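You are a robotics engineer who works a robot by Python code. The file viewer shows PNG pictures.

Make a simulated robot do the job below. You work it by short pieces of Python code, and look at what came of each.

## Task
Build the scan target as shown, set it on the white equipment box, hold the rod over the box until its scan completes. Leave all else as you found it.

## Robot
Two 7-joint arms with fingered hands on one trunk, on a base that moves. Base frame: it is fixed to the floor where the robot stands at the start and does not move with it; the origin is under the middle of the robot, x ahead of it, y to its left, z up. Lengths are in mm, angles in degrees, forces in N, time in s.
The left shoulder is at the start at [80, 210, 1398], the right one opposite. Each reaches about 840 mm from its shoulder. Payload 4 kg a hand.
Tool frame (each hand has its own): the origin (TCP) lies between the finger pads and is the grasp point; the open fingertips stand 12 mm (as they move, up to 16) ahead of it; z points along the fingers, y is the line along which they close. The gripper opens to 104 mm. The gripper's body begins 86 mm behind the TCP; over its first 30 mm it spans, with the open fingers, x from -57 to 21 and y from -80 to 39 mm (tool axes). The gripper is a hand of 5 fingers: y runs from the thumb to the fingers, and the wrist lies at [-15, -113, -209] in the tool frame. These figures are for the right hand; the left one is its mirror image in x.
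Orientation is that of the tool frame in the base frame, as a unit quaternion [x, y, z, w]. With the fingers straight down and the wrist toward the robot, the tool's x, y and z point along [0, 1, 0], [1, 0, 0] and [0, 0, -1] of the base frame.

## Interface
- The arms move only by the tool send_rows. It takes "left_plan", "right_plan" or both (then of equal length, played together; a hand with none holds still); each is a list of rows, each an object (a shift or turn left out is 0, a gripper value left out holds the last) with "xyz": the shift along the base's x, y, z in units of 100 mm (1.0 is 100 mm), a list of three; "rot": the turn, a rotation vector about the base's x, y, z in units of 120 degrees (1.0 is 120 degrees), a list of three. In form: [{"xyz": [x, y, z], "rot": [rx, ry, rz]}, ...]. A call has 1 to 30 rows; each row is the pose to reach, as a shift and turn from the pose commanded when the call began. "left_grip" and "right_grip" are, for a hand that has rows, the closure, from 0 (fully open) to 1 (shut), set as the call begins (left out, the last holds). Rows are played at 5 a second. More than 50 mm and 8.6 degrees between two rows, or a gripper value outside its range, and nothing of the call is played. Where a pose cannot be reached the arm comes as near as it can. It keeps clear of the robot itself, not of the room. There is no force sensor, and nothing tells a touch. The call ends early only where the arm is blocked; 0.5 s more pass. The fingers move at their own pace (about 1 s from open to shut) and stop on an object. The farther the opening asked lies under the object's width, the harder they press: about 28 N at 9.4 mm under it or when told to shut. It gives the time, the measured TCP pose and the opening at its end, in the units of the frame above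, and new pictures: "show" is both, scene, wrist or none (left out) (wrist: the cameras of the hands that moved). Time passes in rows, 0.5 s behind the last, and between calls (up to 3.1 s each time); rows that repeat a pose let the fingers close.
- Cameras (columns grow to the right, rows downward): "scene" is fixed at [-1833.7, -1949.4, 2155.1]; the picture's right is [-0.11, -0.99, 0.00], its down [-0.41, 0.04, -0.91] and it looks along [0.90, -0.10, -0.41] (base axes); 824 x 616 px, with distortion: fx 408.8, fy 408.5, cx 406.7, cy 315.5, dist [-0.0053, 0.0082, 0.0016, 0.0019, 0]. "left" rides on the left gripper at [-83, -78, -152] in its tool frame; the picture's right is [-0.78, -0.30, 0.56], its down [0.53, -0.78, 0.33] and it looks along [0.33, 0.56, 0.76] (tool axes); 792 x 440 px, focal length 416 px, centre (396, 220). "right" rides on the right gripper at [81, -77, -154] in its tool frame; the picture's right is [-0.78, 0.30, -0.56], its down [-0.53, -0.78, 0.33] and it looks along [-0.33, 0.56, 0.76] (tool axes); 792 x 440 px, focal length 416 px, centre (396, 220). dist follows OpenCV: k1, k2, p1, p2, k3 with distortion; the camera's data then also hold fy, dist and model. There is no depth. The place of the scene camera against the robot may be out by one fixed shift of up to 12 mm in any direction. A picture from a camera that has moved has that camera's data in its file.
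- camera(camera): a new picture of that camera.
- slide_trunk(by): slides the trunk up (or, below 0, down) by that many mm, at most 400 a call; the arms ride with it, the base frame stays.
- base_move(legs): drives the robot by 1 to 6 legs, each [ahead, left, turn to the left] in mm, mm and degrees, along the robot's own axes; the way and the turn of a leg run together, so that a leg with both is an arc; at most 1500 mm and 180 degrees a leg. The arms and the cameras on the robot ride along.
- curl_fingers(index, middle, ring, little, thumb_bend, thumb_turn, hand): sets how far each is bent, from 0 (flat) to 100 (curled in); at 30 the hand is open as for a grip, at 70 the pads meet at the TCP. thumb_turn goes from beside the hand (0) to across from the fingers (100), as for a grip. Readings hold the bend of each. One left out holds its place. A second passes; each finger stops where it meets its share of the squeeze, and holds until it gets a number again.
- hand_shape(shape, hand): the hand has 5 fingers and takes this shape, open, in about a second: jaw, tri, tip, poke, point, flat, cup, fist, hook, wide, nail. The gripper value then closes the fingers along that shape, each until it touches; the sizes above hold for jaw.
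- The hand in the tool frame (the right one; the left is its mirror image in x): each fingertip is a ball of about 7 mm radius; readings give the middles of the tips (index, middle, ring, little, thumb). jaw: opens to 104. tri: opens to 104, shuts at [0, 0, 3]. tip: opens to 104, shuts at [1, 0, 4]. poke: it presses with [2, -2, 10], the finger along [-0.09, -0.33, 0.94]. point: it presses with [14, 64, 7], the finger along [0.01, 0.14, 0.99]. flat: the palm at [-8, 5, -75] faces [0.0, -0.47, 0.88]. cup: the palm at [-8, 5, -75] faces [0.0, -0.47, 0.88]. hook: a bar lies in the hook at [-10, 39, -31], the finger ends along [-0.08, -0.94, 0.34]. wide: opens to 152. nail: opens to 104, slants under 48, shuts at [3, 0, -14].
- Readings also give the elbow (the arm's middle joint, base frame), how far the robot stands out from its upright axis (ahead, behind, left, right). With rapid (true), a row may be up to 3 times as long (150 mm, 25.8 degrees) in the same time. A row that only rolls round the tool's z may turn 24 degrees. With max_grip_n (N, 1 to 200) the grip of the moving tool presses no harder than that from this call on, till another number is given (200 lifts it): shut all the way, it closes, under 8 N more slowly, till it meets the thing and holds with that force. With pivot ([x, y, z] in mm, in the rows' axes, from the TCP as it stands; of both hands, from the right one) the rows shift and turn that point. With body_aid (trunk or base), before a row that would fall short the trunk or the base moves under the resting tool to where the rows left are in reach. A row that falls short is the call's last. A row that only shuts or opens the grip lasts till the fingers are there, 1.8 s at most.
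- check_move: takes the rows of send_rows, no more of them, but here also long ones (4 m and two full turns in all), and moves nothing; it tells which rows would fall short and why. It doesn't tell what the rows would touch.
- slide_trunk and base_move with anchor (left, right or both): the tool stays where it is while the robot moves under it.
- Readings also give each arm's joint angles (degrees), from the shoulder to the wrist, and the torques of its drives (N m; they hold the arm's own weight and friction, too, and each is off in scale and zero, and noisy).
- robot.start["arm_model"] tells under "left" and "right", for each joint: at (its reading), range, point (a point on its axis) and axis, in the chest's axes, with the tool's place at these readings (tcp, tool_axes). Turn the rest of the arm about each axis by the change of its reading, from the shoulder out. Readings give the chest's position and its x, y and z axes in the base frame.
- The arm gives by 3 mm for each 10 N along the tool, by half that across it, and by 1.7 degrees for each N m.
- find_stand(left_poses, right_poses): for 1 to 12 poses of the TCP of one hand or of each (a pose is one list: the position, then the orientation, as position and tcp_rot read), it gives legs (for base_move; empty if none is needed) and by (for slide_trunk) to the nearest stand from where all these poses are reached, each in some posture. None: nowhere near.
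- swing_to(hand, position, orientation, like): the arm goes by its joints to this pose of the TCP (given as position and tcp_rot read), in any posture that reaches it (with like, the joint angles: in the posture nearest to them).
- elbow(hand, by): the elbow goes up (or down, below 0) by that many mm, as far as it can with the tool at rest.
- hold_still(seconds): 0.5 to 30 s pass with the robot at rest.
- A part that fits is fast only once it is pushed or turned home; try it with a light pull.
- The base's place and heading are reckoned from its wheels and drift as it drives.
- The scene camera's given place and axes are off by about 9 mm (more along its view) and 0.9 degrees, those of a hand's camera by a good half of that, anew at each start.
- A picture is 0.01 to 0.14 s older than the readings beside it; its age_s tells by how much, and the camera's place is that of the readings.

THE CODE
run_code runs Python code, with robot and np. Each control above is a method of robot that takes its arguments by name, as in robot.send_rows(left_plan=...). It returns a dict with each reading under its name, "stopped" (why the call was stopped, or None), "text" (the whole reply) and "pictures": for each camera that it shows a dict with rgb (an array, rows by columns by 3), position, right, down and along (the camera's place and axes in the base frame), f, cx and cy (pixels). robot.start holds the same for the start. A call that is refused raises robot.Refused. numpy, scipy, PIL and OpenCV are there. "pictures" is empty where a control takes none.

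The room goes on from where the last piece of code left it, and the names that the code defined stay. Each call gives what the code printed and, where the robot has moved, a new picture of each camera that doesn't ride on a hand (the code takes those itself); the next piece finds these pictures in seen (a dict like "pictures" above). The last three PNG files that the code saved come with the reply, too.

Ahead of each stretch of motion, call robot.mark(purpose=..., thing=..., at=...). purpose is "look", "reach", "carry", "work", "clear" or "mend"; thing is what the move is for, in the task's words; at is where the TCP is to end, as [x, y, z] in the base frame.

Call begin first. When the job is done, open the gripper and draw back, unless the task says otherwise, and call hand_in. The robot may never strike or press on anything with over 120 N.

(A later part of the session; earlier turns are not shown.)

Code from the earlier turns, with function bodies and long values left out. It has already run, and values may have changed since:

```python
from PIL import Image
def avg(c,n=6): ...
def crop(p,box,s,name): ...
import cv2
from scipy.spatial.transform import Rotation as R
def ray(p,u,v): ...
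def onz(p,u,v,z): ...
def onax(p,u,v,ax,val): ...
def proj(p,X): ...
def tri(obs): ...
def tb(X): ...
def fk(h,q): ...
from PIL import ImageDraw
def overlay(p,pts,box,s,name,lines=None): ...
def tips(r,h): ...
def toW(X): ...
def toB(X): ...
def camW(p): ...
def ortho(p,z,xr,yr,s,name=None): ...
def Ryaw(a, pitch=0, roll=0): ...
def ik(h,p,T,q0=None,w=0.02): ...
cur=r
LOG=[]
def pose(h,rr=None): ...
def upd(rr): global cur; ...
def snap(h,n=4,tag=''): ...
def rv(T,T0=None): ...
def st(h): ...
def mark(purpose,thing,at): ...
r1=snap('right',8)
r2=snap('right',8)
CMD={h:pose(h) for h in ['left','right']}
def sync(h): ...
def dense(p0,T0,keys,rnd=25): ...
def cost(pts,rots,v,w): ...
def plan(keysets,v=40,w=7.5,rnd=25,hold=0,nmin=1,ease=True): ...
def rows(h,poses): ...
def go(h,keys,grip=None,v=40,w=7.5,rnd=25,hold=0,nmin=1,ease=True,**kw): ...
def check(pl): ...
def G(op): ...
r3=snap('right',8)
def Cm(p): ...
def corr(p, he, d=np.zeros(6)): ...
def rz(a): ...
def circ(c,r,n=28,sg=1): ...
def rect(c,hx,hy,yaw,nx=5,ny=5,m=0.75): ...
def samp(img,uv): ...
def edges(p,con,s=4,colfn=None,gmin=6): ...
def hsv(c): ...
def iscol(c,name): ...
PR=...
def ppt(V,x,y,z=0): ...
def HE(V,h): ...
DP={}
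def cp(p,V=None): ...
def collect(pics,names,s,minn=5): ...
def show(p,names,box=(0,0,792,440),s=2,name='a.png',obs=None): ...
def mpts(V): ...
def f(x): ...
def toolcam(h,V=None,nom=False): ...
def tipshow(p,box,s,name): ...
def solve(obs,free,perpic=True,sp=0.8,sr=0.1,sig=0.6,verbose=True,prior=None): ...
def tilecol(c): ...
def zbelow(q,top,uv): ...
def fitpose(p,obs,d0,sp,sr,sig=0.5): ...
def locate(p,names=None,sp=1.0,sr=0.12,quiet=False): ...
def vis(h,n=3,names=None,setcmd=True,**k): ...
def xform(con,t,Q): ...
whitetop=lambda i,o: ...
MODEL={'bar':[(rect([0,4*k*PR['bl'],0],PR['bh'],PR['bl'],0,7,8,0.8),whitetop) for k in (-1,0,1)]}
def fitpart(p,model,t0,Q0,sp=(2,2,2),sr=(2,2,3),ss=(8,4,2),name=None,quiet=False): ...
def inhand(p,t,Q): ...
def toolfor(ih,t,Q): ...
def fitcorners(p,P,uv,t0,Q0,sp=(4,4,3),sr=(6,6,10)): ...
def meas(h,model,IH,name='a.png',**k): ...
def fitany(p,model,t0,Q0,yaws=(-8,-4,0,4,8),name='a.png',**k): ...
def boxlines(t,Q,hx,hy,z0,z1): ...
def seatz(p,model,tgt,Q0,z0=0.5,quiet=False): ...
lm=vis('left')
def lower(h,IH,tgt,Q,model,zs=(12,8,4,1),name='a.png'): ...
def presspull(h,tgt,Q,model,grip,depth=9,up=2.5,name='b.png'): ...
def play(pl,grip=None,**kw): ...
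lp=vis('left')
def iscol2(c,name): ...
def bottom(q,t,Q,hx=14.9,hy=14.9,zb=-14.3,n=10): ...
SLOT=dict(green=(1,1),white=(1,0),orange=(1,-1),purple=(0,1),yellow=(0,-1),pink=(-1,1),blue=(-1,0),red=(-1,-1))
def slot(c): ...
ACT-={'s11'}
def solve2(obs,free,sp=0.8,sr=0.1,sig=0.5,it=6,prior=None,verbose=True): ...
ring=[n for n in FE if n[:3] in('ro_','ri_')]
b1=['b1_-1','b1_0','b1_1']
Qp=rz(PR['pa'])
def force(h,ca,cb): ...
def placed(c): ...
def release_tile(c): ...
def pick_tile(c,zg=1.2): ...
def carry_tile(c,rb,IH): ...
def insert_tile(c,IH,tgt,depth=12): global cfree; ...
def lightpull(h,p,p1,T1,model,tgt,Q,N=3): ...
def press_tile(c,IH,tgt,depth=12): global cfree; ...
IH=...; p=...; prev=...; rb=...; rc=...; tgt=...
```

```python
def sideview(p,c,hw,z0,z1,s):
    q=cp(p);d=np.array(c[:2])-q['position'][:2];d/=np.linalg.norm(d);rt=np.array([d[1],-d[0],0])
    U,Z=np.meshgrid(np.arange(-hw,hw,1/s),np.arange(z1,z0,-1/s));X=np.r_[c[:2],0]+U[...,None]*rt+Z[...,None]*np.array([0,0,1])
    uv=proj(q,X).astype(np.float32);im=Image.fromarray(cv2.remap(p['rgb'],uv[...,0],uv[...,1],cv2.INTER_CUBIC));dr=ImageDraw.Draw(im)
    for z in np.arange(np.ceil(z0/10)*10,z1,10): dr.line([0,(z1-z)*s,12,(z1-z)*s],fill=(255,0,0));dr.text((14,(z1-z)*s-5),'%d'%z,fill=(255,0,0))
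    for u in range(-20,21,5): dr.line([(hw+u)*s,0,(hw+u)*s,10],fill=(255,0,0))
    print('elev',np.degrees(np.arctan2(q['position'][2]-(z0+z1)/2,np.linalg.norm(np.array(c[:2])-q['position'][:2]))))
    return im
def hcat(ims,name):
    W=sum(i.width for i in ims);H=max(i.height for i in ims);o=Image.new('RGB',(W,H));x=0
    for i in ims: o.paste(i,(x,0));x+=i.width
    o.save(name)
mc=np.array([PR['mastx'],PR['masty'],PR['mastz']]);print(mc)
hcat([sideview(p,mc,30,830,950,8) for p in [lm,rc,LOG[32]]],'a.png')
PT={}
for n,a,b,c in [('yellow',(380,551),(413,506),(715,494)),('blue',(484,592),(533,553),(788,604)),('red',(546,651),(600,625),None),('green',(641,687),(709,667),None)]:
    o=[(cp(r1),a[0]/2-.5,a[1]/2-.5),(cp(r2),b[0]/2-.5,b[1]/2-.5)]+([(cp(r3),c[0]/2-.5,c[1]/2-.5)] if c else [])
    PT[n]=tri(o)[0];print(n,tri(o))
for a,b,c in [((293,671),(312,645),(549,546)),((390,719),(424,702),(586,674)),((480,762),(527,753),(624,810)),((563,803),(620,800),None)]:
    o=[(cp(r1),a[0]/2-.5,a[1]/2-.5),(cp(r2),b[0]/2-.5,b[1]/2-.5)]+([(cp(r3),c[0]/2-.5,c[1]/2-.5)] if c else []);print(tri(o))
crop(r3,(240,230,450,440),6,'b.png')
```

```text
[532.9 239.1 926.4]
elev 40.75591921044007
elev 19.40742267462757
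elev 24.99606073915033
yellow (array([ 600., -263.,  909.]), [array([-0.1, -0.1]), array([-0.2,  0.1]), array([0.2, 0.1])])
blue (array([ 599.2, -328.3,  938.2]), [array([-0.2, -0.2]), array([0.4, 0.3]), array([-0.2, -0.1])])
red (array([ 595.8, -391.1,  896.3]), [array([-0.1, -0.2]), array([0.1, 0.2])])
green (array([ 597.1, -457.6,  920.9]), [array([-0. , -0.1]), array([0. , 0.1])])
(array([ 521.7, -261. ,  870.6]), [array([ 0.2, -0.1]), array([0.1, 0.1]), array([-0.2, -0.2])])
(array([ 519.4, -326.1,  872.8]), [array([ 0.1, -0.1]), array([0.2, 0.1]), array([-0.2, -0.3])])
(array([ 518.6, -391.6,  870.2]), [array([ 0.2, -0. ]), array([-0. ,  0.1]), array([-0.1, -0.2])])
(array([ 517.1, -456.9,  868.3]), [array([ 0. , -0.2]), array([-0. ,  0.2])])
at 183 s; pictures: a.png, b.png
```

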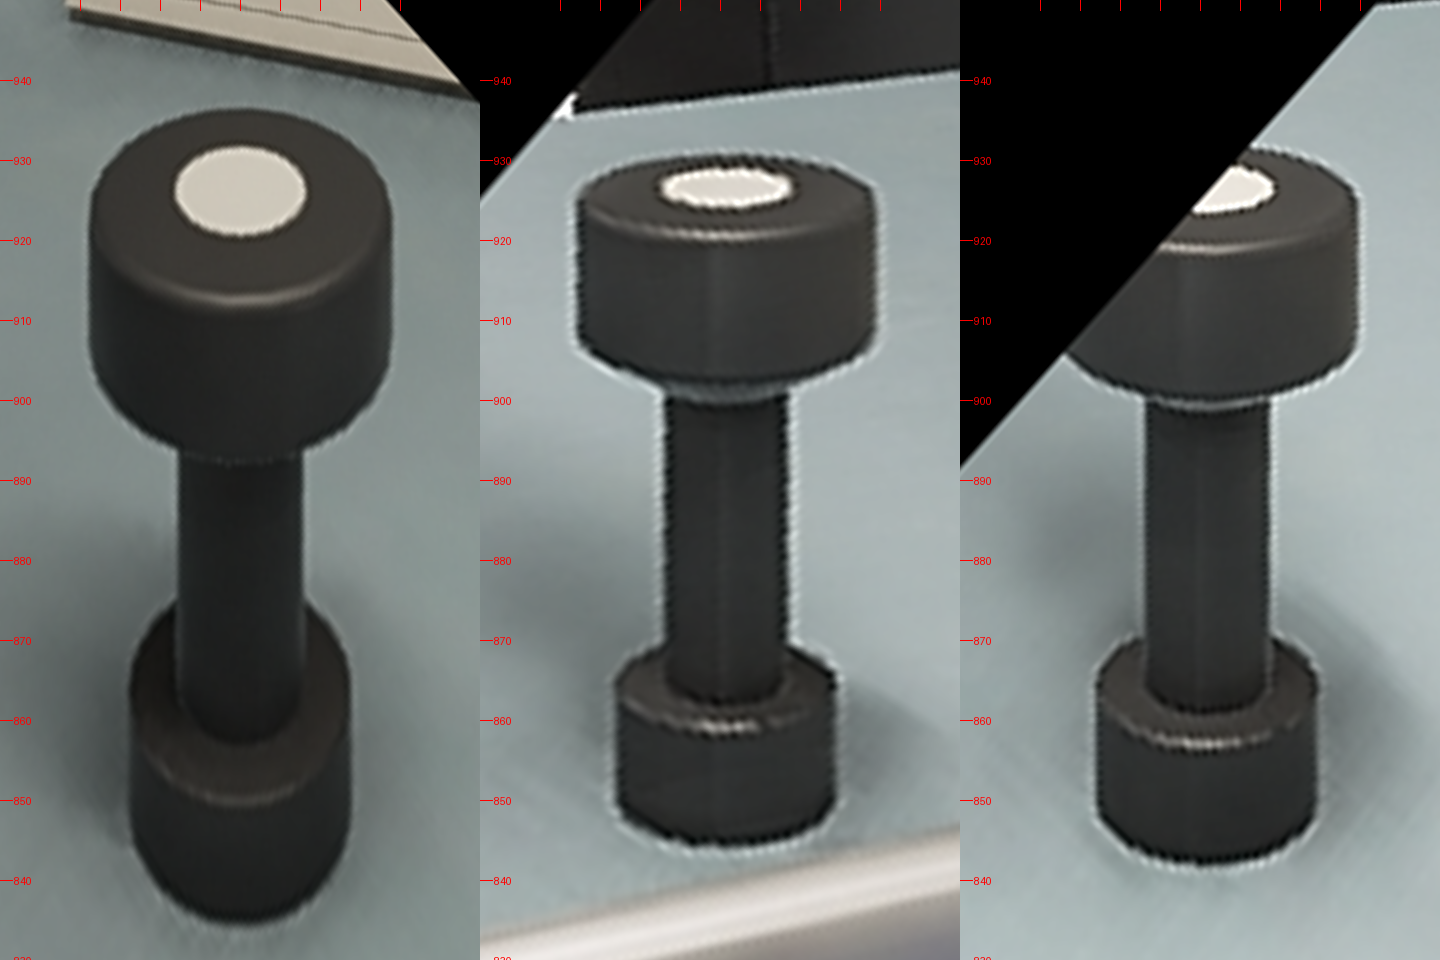

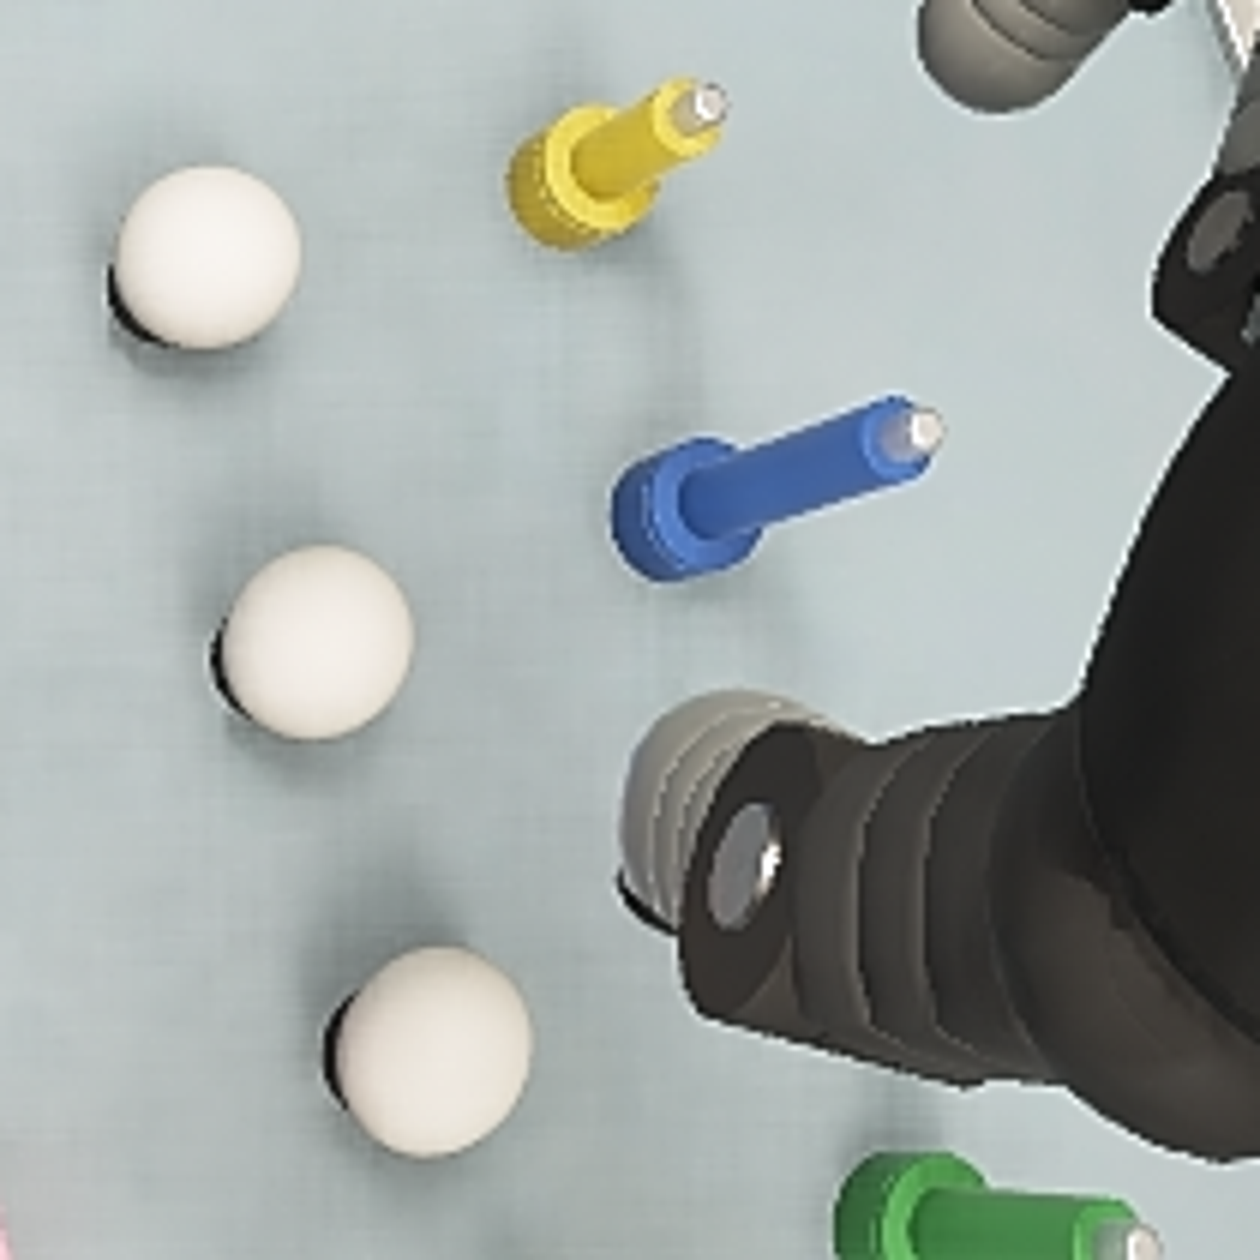

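```python
pc=ppt(PR,0,0);print(pc)
def chk(h,poses):
    return robot.check_move(**{h+'_plan':rows(h,poses)})['text'].split('\n')
for y0 in [60,45,30]:
    ps=[(np.r_[mc[:2],980],Ryaw(0)),(np.r_[mc[:2],920],Ryaw(0)),(np.r_[mc[:2],1000],Ryaw(0)),(np.r_[pc[:2],1000],Ryaw(y0)),(np.r_[pc[:2],940],Ryaw(y0))]+[(np.r_[pc[:2],940],Ryaw(a)) for a in range(y0-30,-181,-30)]
    print(y0,[l for l in chk('left',ps) if 'fingertips' not in l])
def camat(h,p,T):
    tc=toolcam(h);C=T@Cm(tc);return dict(position=np.array(p)+T@tc['position'],right=C[:,0],down=C[:,1],along=C[:,2],f=416.2,cx=396.,cy=220.)
for p,a in [((500,-290,1000),60),((520,-290,1010),65),((540,-290,1000),70),((560,-300,1000),75)]:
    print(p,a,proj(camat('right',p,Ryaw(a)),[pc,pc+[0,0,80],ppt(PR,45,98),ppt(PR,-45,98),ppt(PR,-45,-98),ppt(PR,45,-98)]).round().tolist())
```

```text
[466.4 -29.7 860.1]
60 ['every row is in reach']
45 ['every row is in reach']
30 ['every row is in reach']
(500, -290, 1000) 60 [[227.0, 19.0], [255.0, -62.0], [277.0, -42.0], [174.0, -89.0], [158.0, 103.0], [282.0, 131.0]]
(520, -290, 1010) 65 [[228.0, 25.0], [255.0, -52.0], [284.0, -29.0], [187.0, -78.0], [148.0, 100.0], [271.0, 135.0]]
(540, -290, 1000) 70 [[235.0, 13.0], [264.0, -67.0], [298.0, -32.0], [204.0, -87.0], [143.0, 78.0], [268.0, 125.0]]
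(560, -300, 1000) 75 [[242.0, 2.0], [272.0, -78.0], [311.0, -34.0], [223.0, -92.0], [144.0, 52.0], [265.0, 109.0]]
at 183 s; pictures: scene
```

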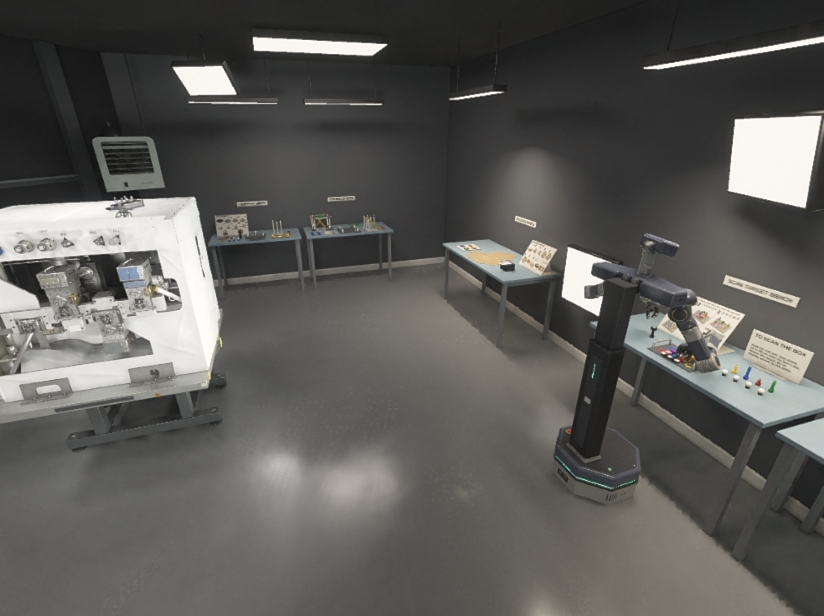

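```python
for p,a in [((470,-300,1020),80),((490,-310,1030),80),((500,-320,1020),85),((480,-330,1000),88)]:
    print(p,a,proj(camat('right',p,Ryaw(a)),[pc,pc+[0,0,80],ppt(PR,45,98),ppt(PR,-45,98),ppt(PR,-45,-98),ppt(PR,45,-98)]).round().tolist())
def cylsil(r,z0,z1,n=8):
    def f(q,t,Q):
        v=Q.T@(q['position']-t);d=np.linalg.norm(v[:2]);a0=np.arctan2(v[1],v[0]);da=np.arccos(r/d);P=[];N=[]
        for s in (1,-1):
            e=np.array([np.cos(a0+s*da),np.sin(a0+s*da),0])
            for z in np.linspace(z0,z1,n): P.append(r*e+[0,0,z]);N.append(e)
        return np.array(P),np.tile([0,0,1.],(len(P),1)),np.array(N)
    return f
def arc(r,z,near=True,n=12,half=75):
    def f(q,t,Q):
        v=Q.T@(q['position']-t);a=np.arctan2(v[1],v[0])+(0 if near else np.pi)+np.radians(np.linspace(-half,half,n))
        e=np.c_[np.cos(a),np.sin(a),0*a];return r*e+[0,0,z],np.c_[-np.sin(a),np.cos(a),0*a],e
    return f
dark=lambda i,o:hsv(i)[2]<0.36 and hsv(i)[1]<0.35 and (hsv(o)[2]>hsv(i)[2]+0.05 or hsv(o)[1]>0.4)
MODEL['mast']=[(circ([0,0,0],8.15,20),lambda i,o:hsv(i)[2]>0.45 and hsv(o)[2]<hsv(i)[2]-0.15),(cylsil(18.75,-16,-3,5),dark),(arc(18.3,-0.8,False),dark),(arc(18.4,-18.3),dark),(cylsil(7.7,-56,-34,7),dark),(cylsil(13.75,-73,-63,4),dark),(arc(13.4,-74.8),dark)]
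for p,n in [(lm,'a.png'),(lp,'b.png'),(LOG[32],None)]:
    locate(p,ring+['mast']+(b1 if p is lm else []),quiet=True);t,Q=fitpart(p,MODEL['mast'],mc,np.eye(3),sp=(2,2,2),sr=(2,2,.01),ss=(3,2),name=n)
```

```text
(470, -300, 1020) 80 [[346.0, 77.0], [387.0, 24.0], [397.0, 43.0], [331.0, -5.0], [276.0, 124.0], [362.0, 171.0]]
(490, -310, 1030) 80 [[327.0, 66.0], [365.0, 11.0], [380.0, 33.0], [314.0, -14.0], [254.0, 110.0], [342.0, 158.0]]
(500, -320, 1020) 85 [[346.0, 61.0], [387.0, 6.0], [401.0, 35.0], [339.0, -15.0], [271.0, 95.0], [354.0, 150.0]]
(480, -330, 1000) 88 [[386.0, 63.0], [432.0, 9.0], [438.0, 41.0], [380.0, -10.0], [315.0, 93.0], [392.0, 150.0]]
part n 82 med 0.13 t [532.19, 238.89, 926.98] rot [-0.28, 0.88, 0.0] sd [0.32, 0.12, 0.23, 0.1, 0.18, 0.01]
part n 68 med 0.16 t [532.93, 239.03, 926.62] rot [-0.43, 0.7, 0.0] sd [0.42, 0.23, 0.73, 0.15, 0.19, 0.01]
part n 58 med 0.09 t [533.08, 237.21, 926.81] rot [-1.47, 0.49, -0.0] sd [0.38, 0.92, 0.43, 0.37, 0.22, 0.01]
at 183 s; pictures: a.png, b.png
```

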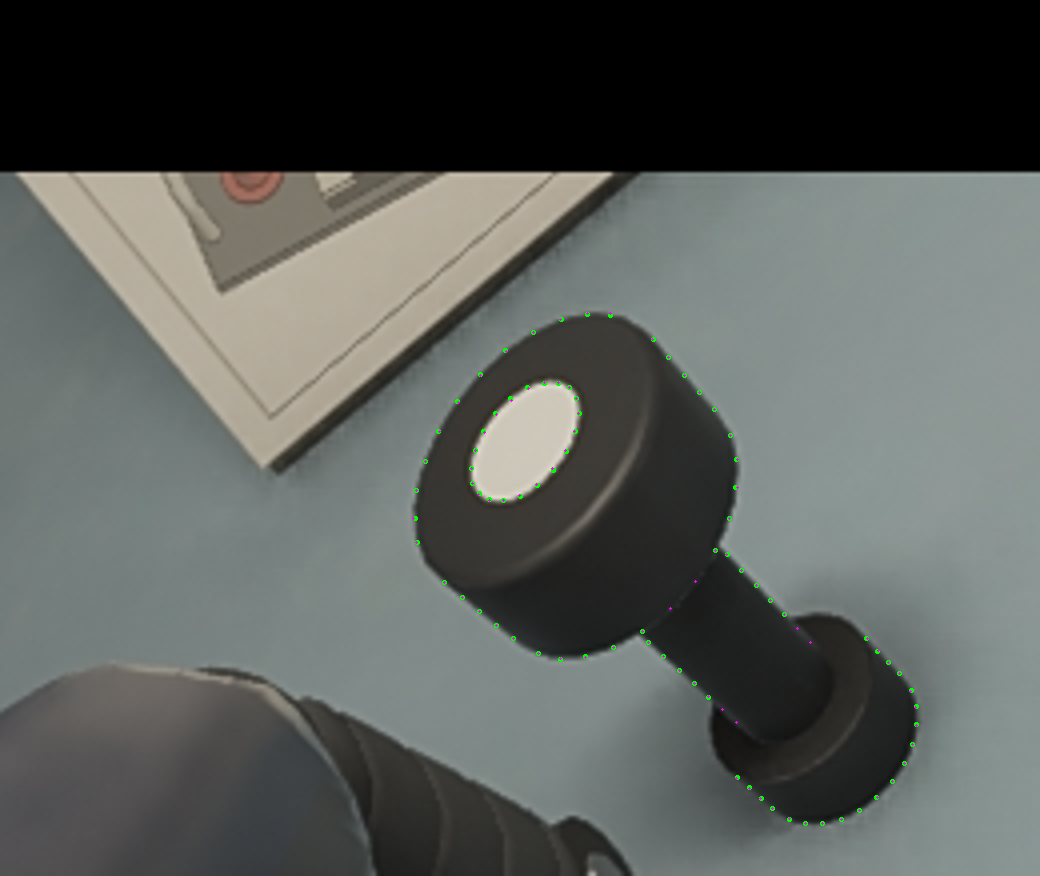

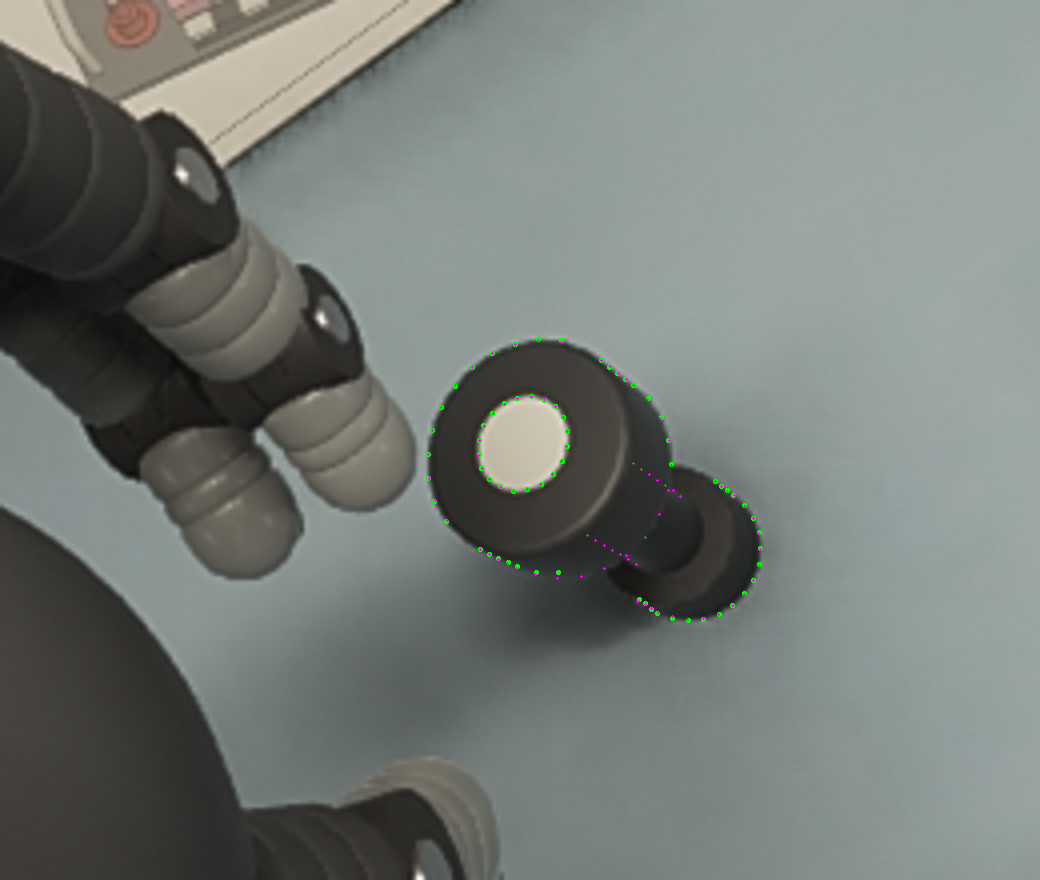

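```python
MODEL['mast'][-1]=(arc(13.4,-75.8),dark);MODEL['mast'][-2]=(cylsil(13.75,-74,-63,4),dark)
release_tile('red')
gm=np.r_[mc[:2],920.5];p0,T0=CMD['right']
pl=plan({'right':[(np.r_[p0[:2],970],T0),((470,-300,1020),Ryaw(80))],'left':[(np.r_[gm[:2],980],Ryaw(0)),(gm+[0,0,26],Ryaw(0))]},rnd=30)
mark('reach','mast',gm)
play(pl,{'left':G(56)})
lq=vis('left');rw=vis('right')
t,Q=fitpart(lq,MODEL['mast'],mc,np.eye(3),sp=(2,2,1),sr=(2,2,.01),ss=(4,2),name='a.png')
show(rw,ACT,name='b.png')
```

```text
loc left n 16 med 0.15 d [-0.4, 0.41, 0.78, 0.04, -0.0, 0.01] sd [0.47, 0.48, 0.77] tcp [534.  239.4 945.4] rot [0.19, 0.16, 0.01] cmd- [-1.1 -0.3  1.1]
loc right n 378 med 0.12 d [-1.85, -0.07, 1.21, -0.11, 0.0, -0.04] sd [0.4, 0.28, 0.41] tcp [ 470.  -304.2 1020.5] rot [0.3, 0.06, 80.04] cmd- [-0.   4.2 -0.5]
part n 68 med 0.16 t [532.91, 239.0, 926.66] rot [-0.25, 0.32, -0.0] sd [0.19, 0.19, 0.41, 0.12, 0.12, 0.01]
at 187 s; pictures: scene, a.png, b.png
```

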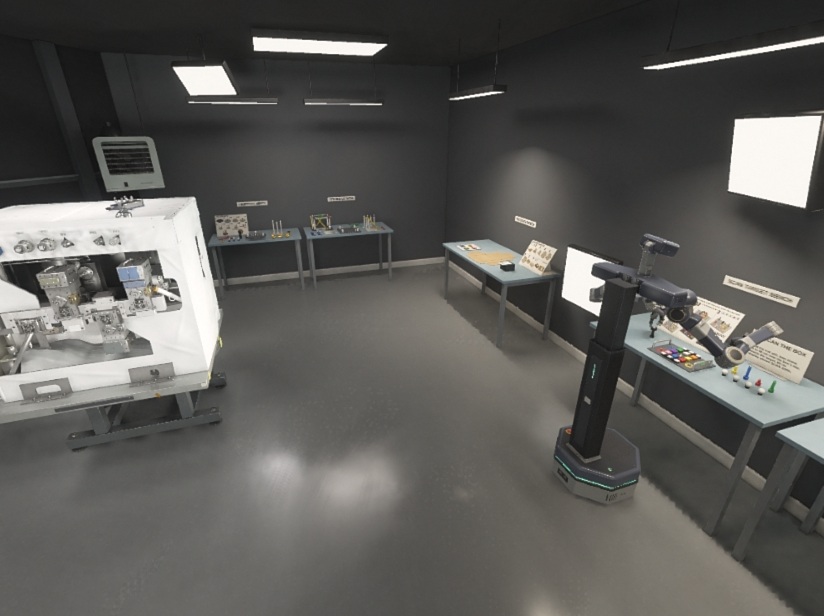

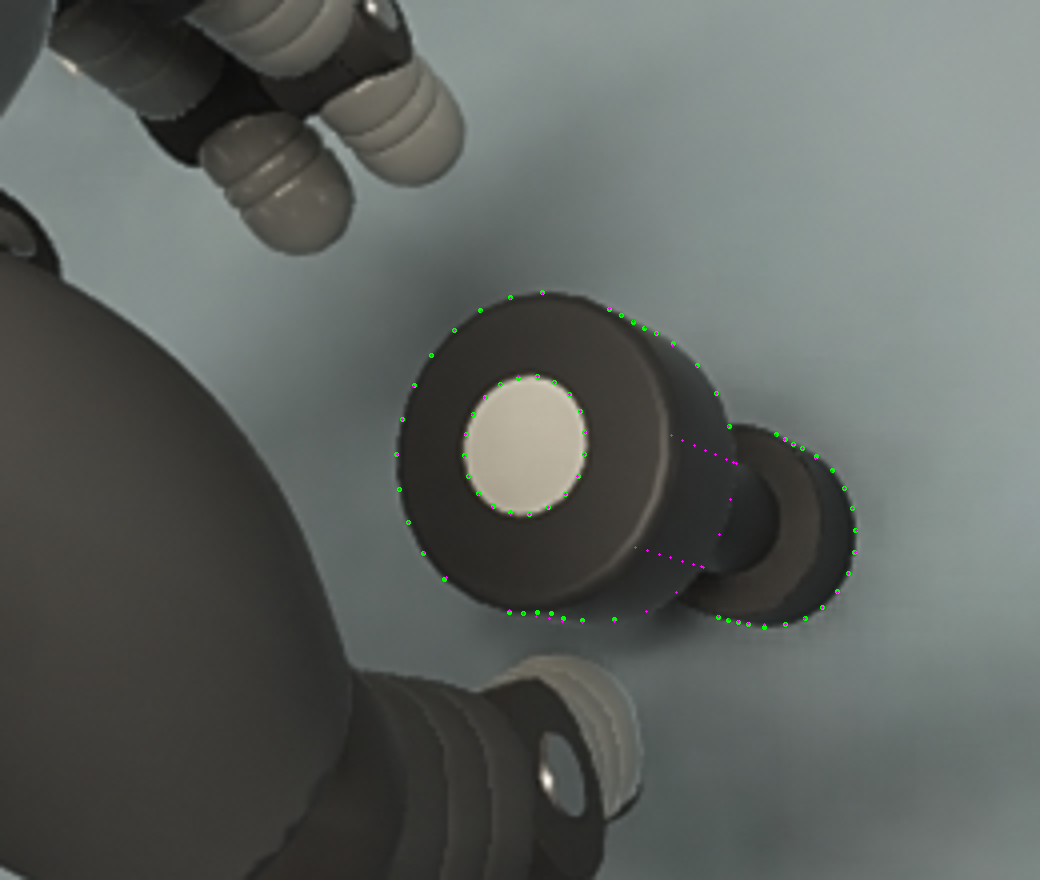

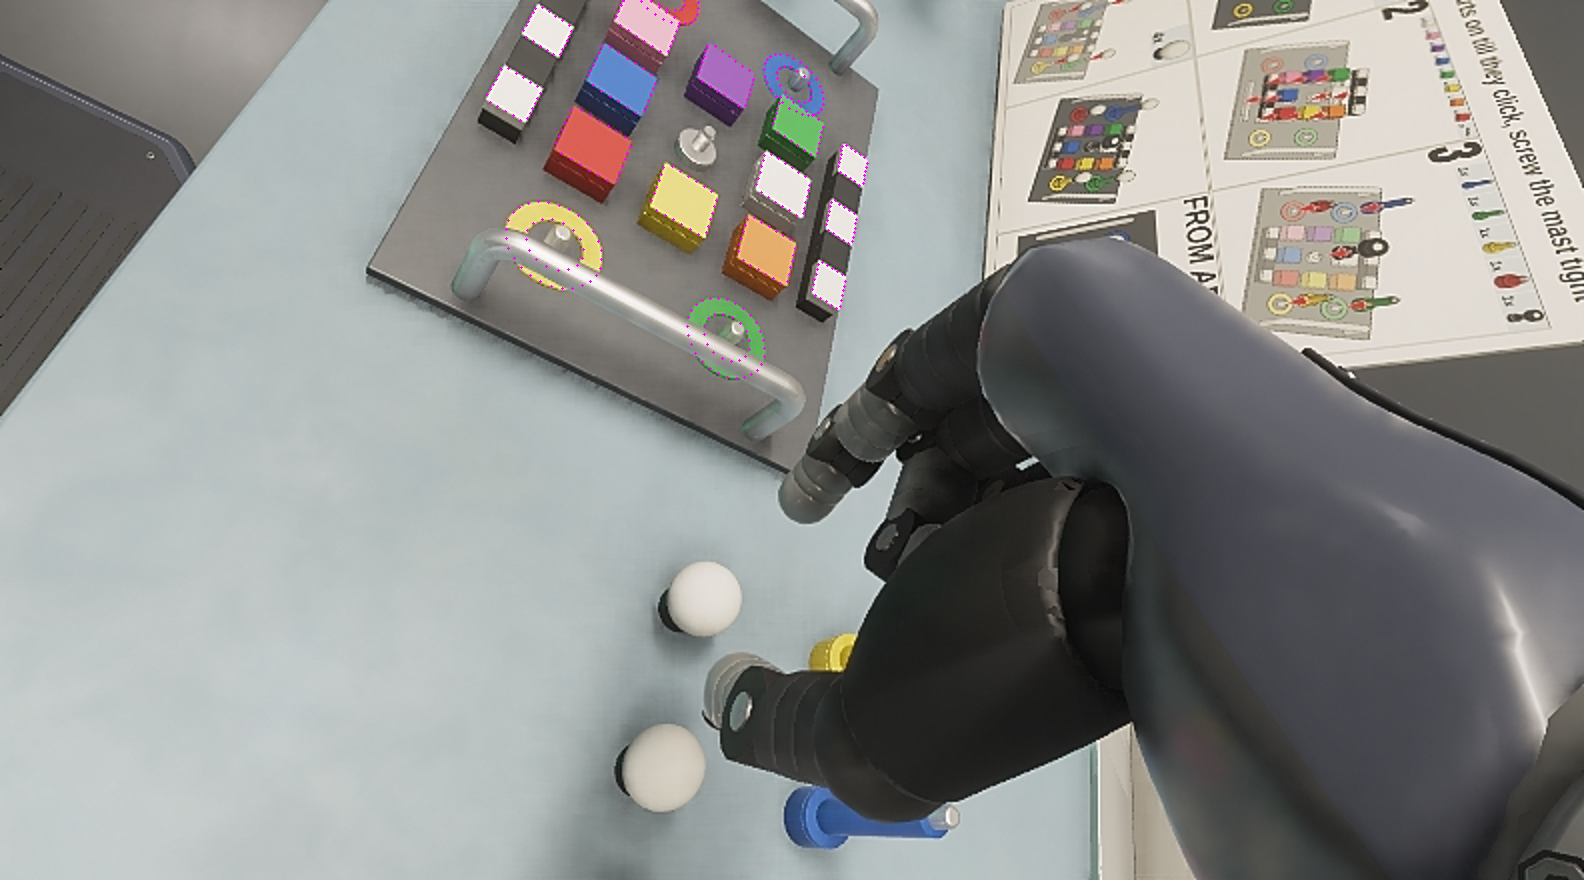

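```python
print([ (c,round(seatz(rw,MODEL[c],slot(c),Qp,0,True),2)) for c in SLOT])
gm=np.r_[t[0]+0.3,t[1],920.5]
go('left',[(gm,Ryaw(0))],v=13)
play({'left':[CMD['left']]},{'left':G(30)});st('left');print(cur['left_fingertips'])
ACT.discard('mast')
p=snap('left');DP[p['i']]=DP[lq['i']]*0;locate(p,[],quiet=True)
t,Q=fitpart(p,MODEL['mast'],t,np.eye(3),sp=(2,2,1),sr=(3,3,.01),ss=(6,4,2),name='a.png');IH=inhand(p,t,Q);print(IH[0])
tgt=ppt(PR,0,0,4+76)
T1=Ryaw(30);p1=tgt+[0,0,22]-T1@IH[0];p0,T0=CMD['left']
assert cur['left_opening']>29
mark('carry','mast',p1)
go('left',[(np.r_[p0[:2],1005],T0),(np.r_[p1[:2],1005],T1),(p1,T1)],v=40,rnd=30);st('left');print(cur['left_fingertips'])
p=vis('left');t,Q=fitpart(p,MODEL['mast'],p['vt']+p['vT']@IH[0],p['vT']@IH[1],sp=(2,2,1),sr=(3,3,.01),ss=(6,4,2),name='b.png');IH=inhand(p,t,Q);print(IH[0],t-tgt,t+Q@[0,0,-76]-pc)
rw=vis('right');t2,Q2=fitpart(rw,MODEL['mast'],t,Q,sp=(2,2,1),sr=(3,3,.01),ss=(4,2));print(t2+Q2@[0,0,-76]-pc);crop(rw,(260,0,460,160),6,'c.png')
```

```text
[('green', np.float64(-0.07)), ('white', np.float64(0.1)), ('orange', np.float64(-0.15)), ('purple', np.float64(-0.16)), ('yellow', np.float64(-0.18)), ('pink', np.float64(-0.23)), ('blue', np.float64(-0.05)), ('red', np.float64(-0.17))]
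left tcp [533.1 240.9 921. ] rot [0.2 0.1 0.2] open 29.9 q [61.1, 53.7, -93.2, 94.0, 30.8, -59.9, 40.1] t 189.1
[[-9.0, 23.0, 3.7], [9.3, 20.1, 3.4], [25.0, -7.1, -59.5], [35.0, -8.4, -65.1], [-0.4, -23.0, 3.2]]
no features
part n 64 med 0.15 t [532.38, 237.82, 925.69] rot [0.18, 0.63, 0.0] sd [0.19, 0.17, 0.33, 0.11, 0.12, 0.01]
[-1.5  0.1 -6.9]
left tcp [464.9 -28.  954.6] rot [-0.1  0.4 30.2] open 32.3 q [-2.1, 54.7, -77.9, 84.1, 17.4, -106.9, 102.6] t 191.8
[[-9.0, 21.7, 4.2], [8.0, 21.3, 4.5], [24.5, -4.0, -62.2], [36.3, -7.5, -68.2], [0.3, -25.1, 3.6]]
loc left n 259 med 0.22 d [-0.33, 0.39, 0.07, -0.08, 0.08, -0.17] sd [0.31, 0.27, 0.17] tcp [465.9 -28.4 953.5] rot [-0.09, 0.38, 29.98] cmd- [-0.3 -0.1  1.8]
part n 41 med 0.13 t [465.91, -30.02, 959.98] rot [-1.55, 0.16, 30.03] sd [0.11, 0.31, 0.39, 0.18, 0.12, 0.01]
[-1.4 -0.8 -6.5] [-0.5 -0.3 19.9] [-0.2 -2.3 23.9]
loc right n 353 med 0.13 d [-0.76, -0.59, 0.07, -0.12, -0.04, -0.08] sd [0.42, 0.31, 0.42] tcp [ 470.4 -304.5 1020.2] rot [0.28, 0.05, 80.06] cmd- [-0.4  0.2  0.3]
part n 56 med 0.18 t [465.92, -30.1, 959.91] rot [-1.59, 0.39, 30.03] sd [0.32, 0.99, 0.67, 0.39, 0.23, 0.01]
[-0.5 -2.5 23.8]
at 192 s; pictures: scene, a.png, b.png, c.png
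```

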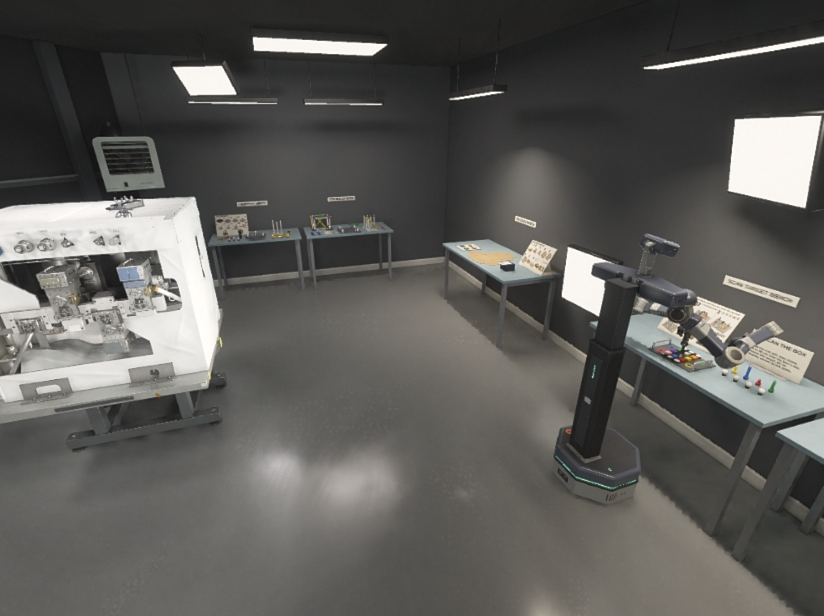

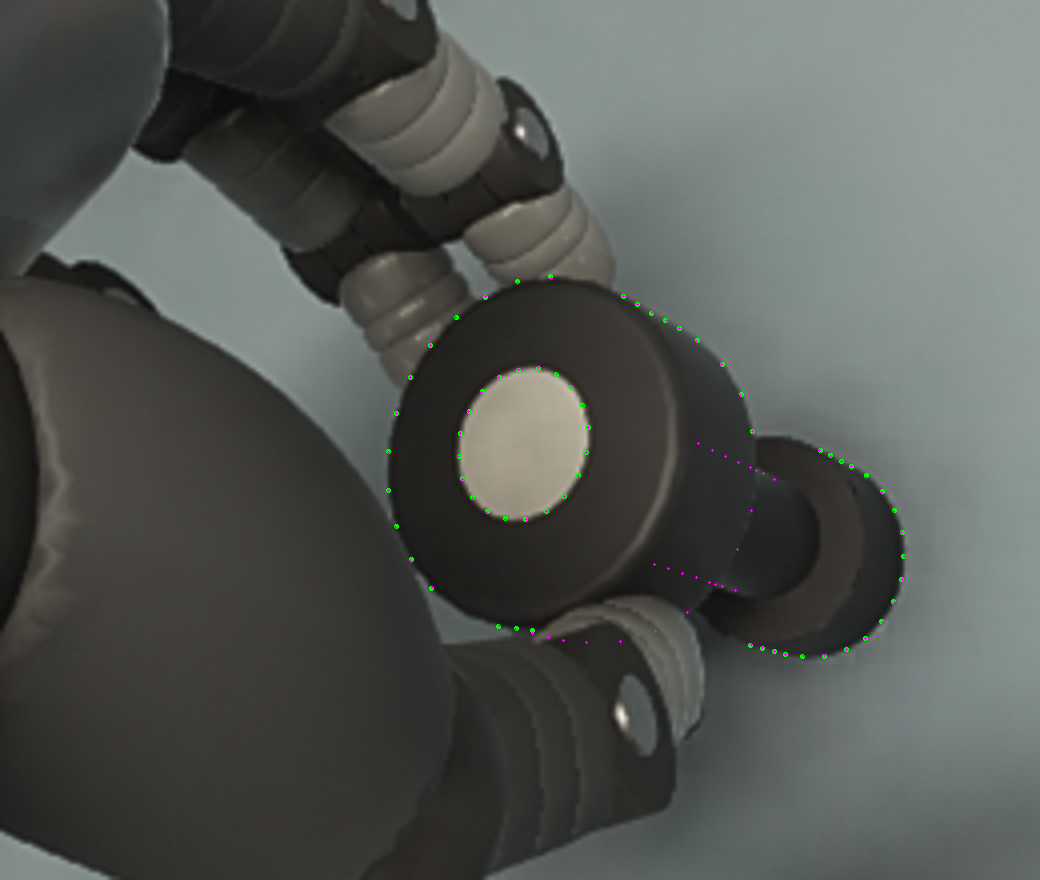

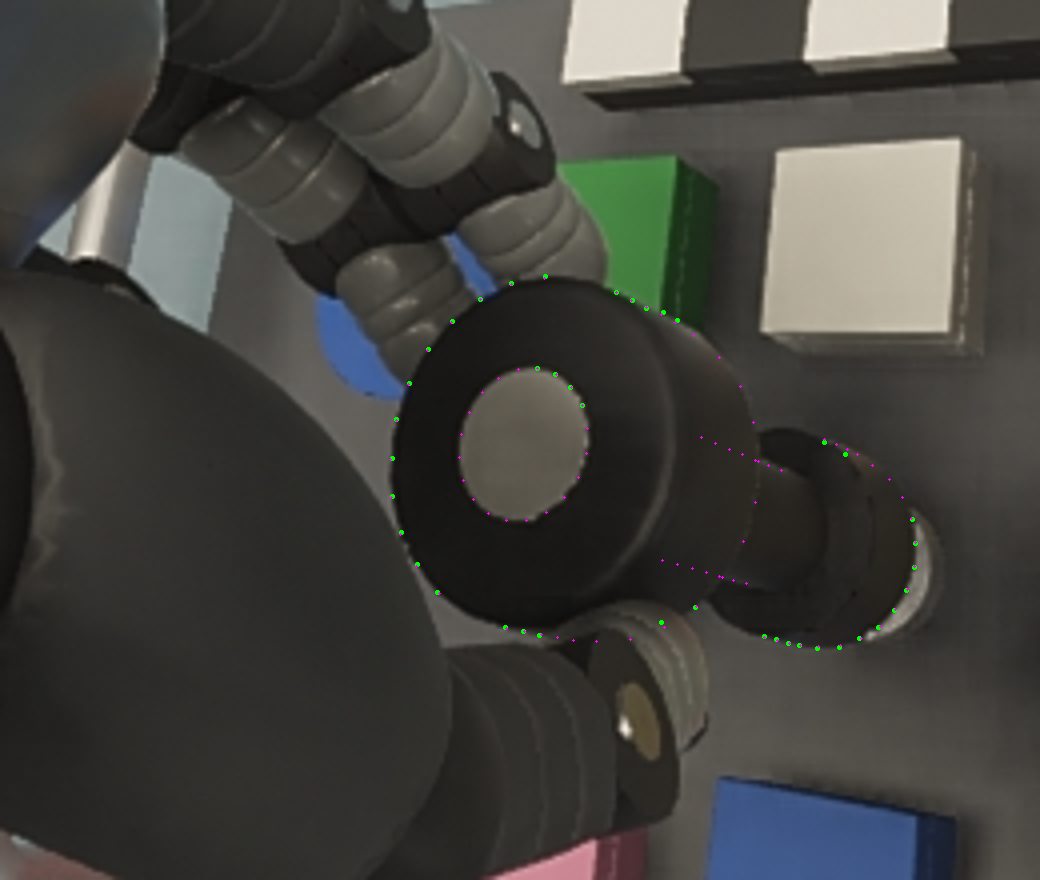

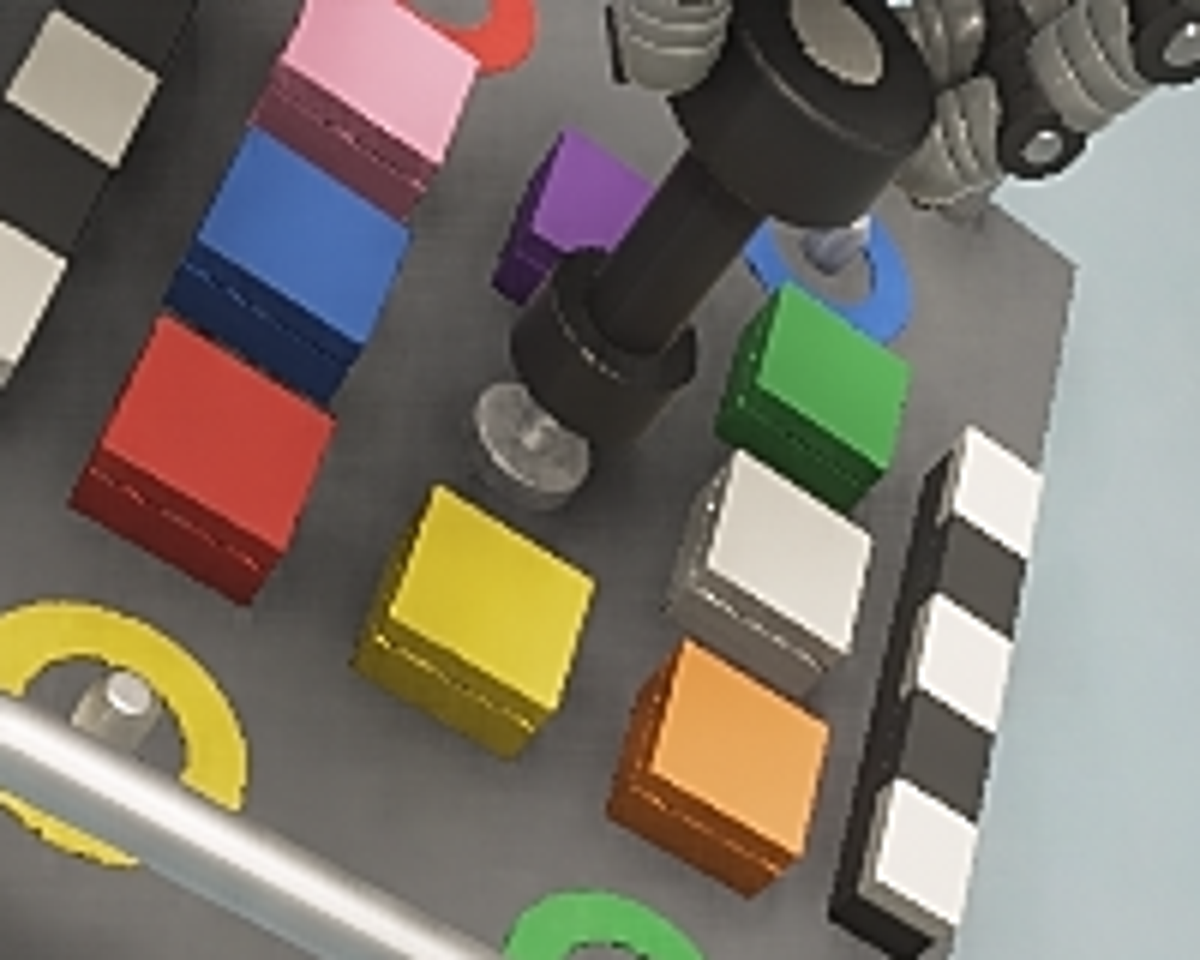

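```python
def upright(Q): 
    z=Q[:,2];ax=np.cross(z,[0,0,1]);return R.from_rotvec(ax).as_matrix()@Q
def mastfit(p,t,Q,name=None,ss=(4,2),**k):
    t,Q=fitpart(p,MODEL['mast'],t,Q,sp=(1.5,1.5,2),sr=(2,2,.01),ss=ss,name=name,quiet=True)
    print(' mast top',(t-pc).round(2).tolist(),'foot',(t+Q@[0,0,-76]-pc).round(2).tolist());return t,Q
MODEL['mast'][0]=(circ([0,0,0],8.15,20),lambda i,o:hsv(i)[2]>0.3 and hsv(o)[2]<hsv(i)[2]-0.12)
cfree=cur
p1,T1=toolfor(IH,pc+[0,0,76],upright(Q))
mark('work','mast',p1+[0,0,12])
play({'left':[(p1+[0,0,z],T1) for z in (22,20,17,14,12)]})
p=vis('left',setcmd=False);t,Q=mastfit(p,pc+[0,0,76+13],upright(Q),'a.png');print(force('left',cfree,cur),inhand(p,t,Q)[0])
rw=vis('right',quiet=True);mastfit(rw,t,Q);crop(rw,(260,0,460,160),6,'c.png')
```

```text
loc left n 255 med 0.21 d [-1.13, 0.07, 0.95, -0.03, 0.02, -0.12] sd [0.28, 0.24, 0.16] tcp [466.6 -28.6 942.9] rot [1.45, 0.11, 30.01] cmd- [-0.2  0.6 -1.3]
 mast top [0.64, -0.5, 88.63] foot [0.05, 0.3, 12.64]
[ 0.5 -0.1 -1. ] [-1.5 -0.4 -5.9]
 mast top [0.51, -0.64, 88.88] foot [-0.05, 0.03, 12.88]
at 193 s; pictures: scene, a.png, c.png
```

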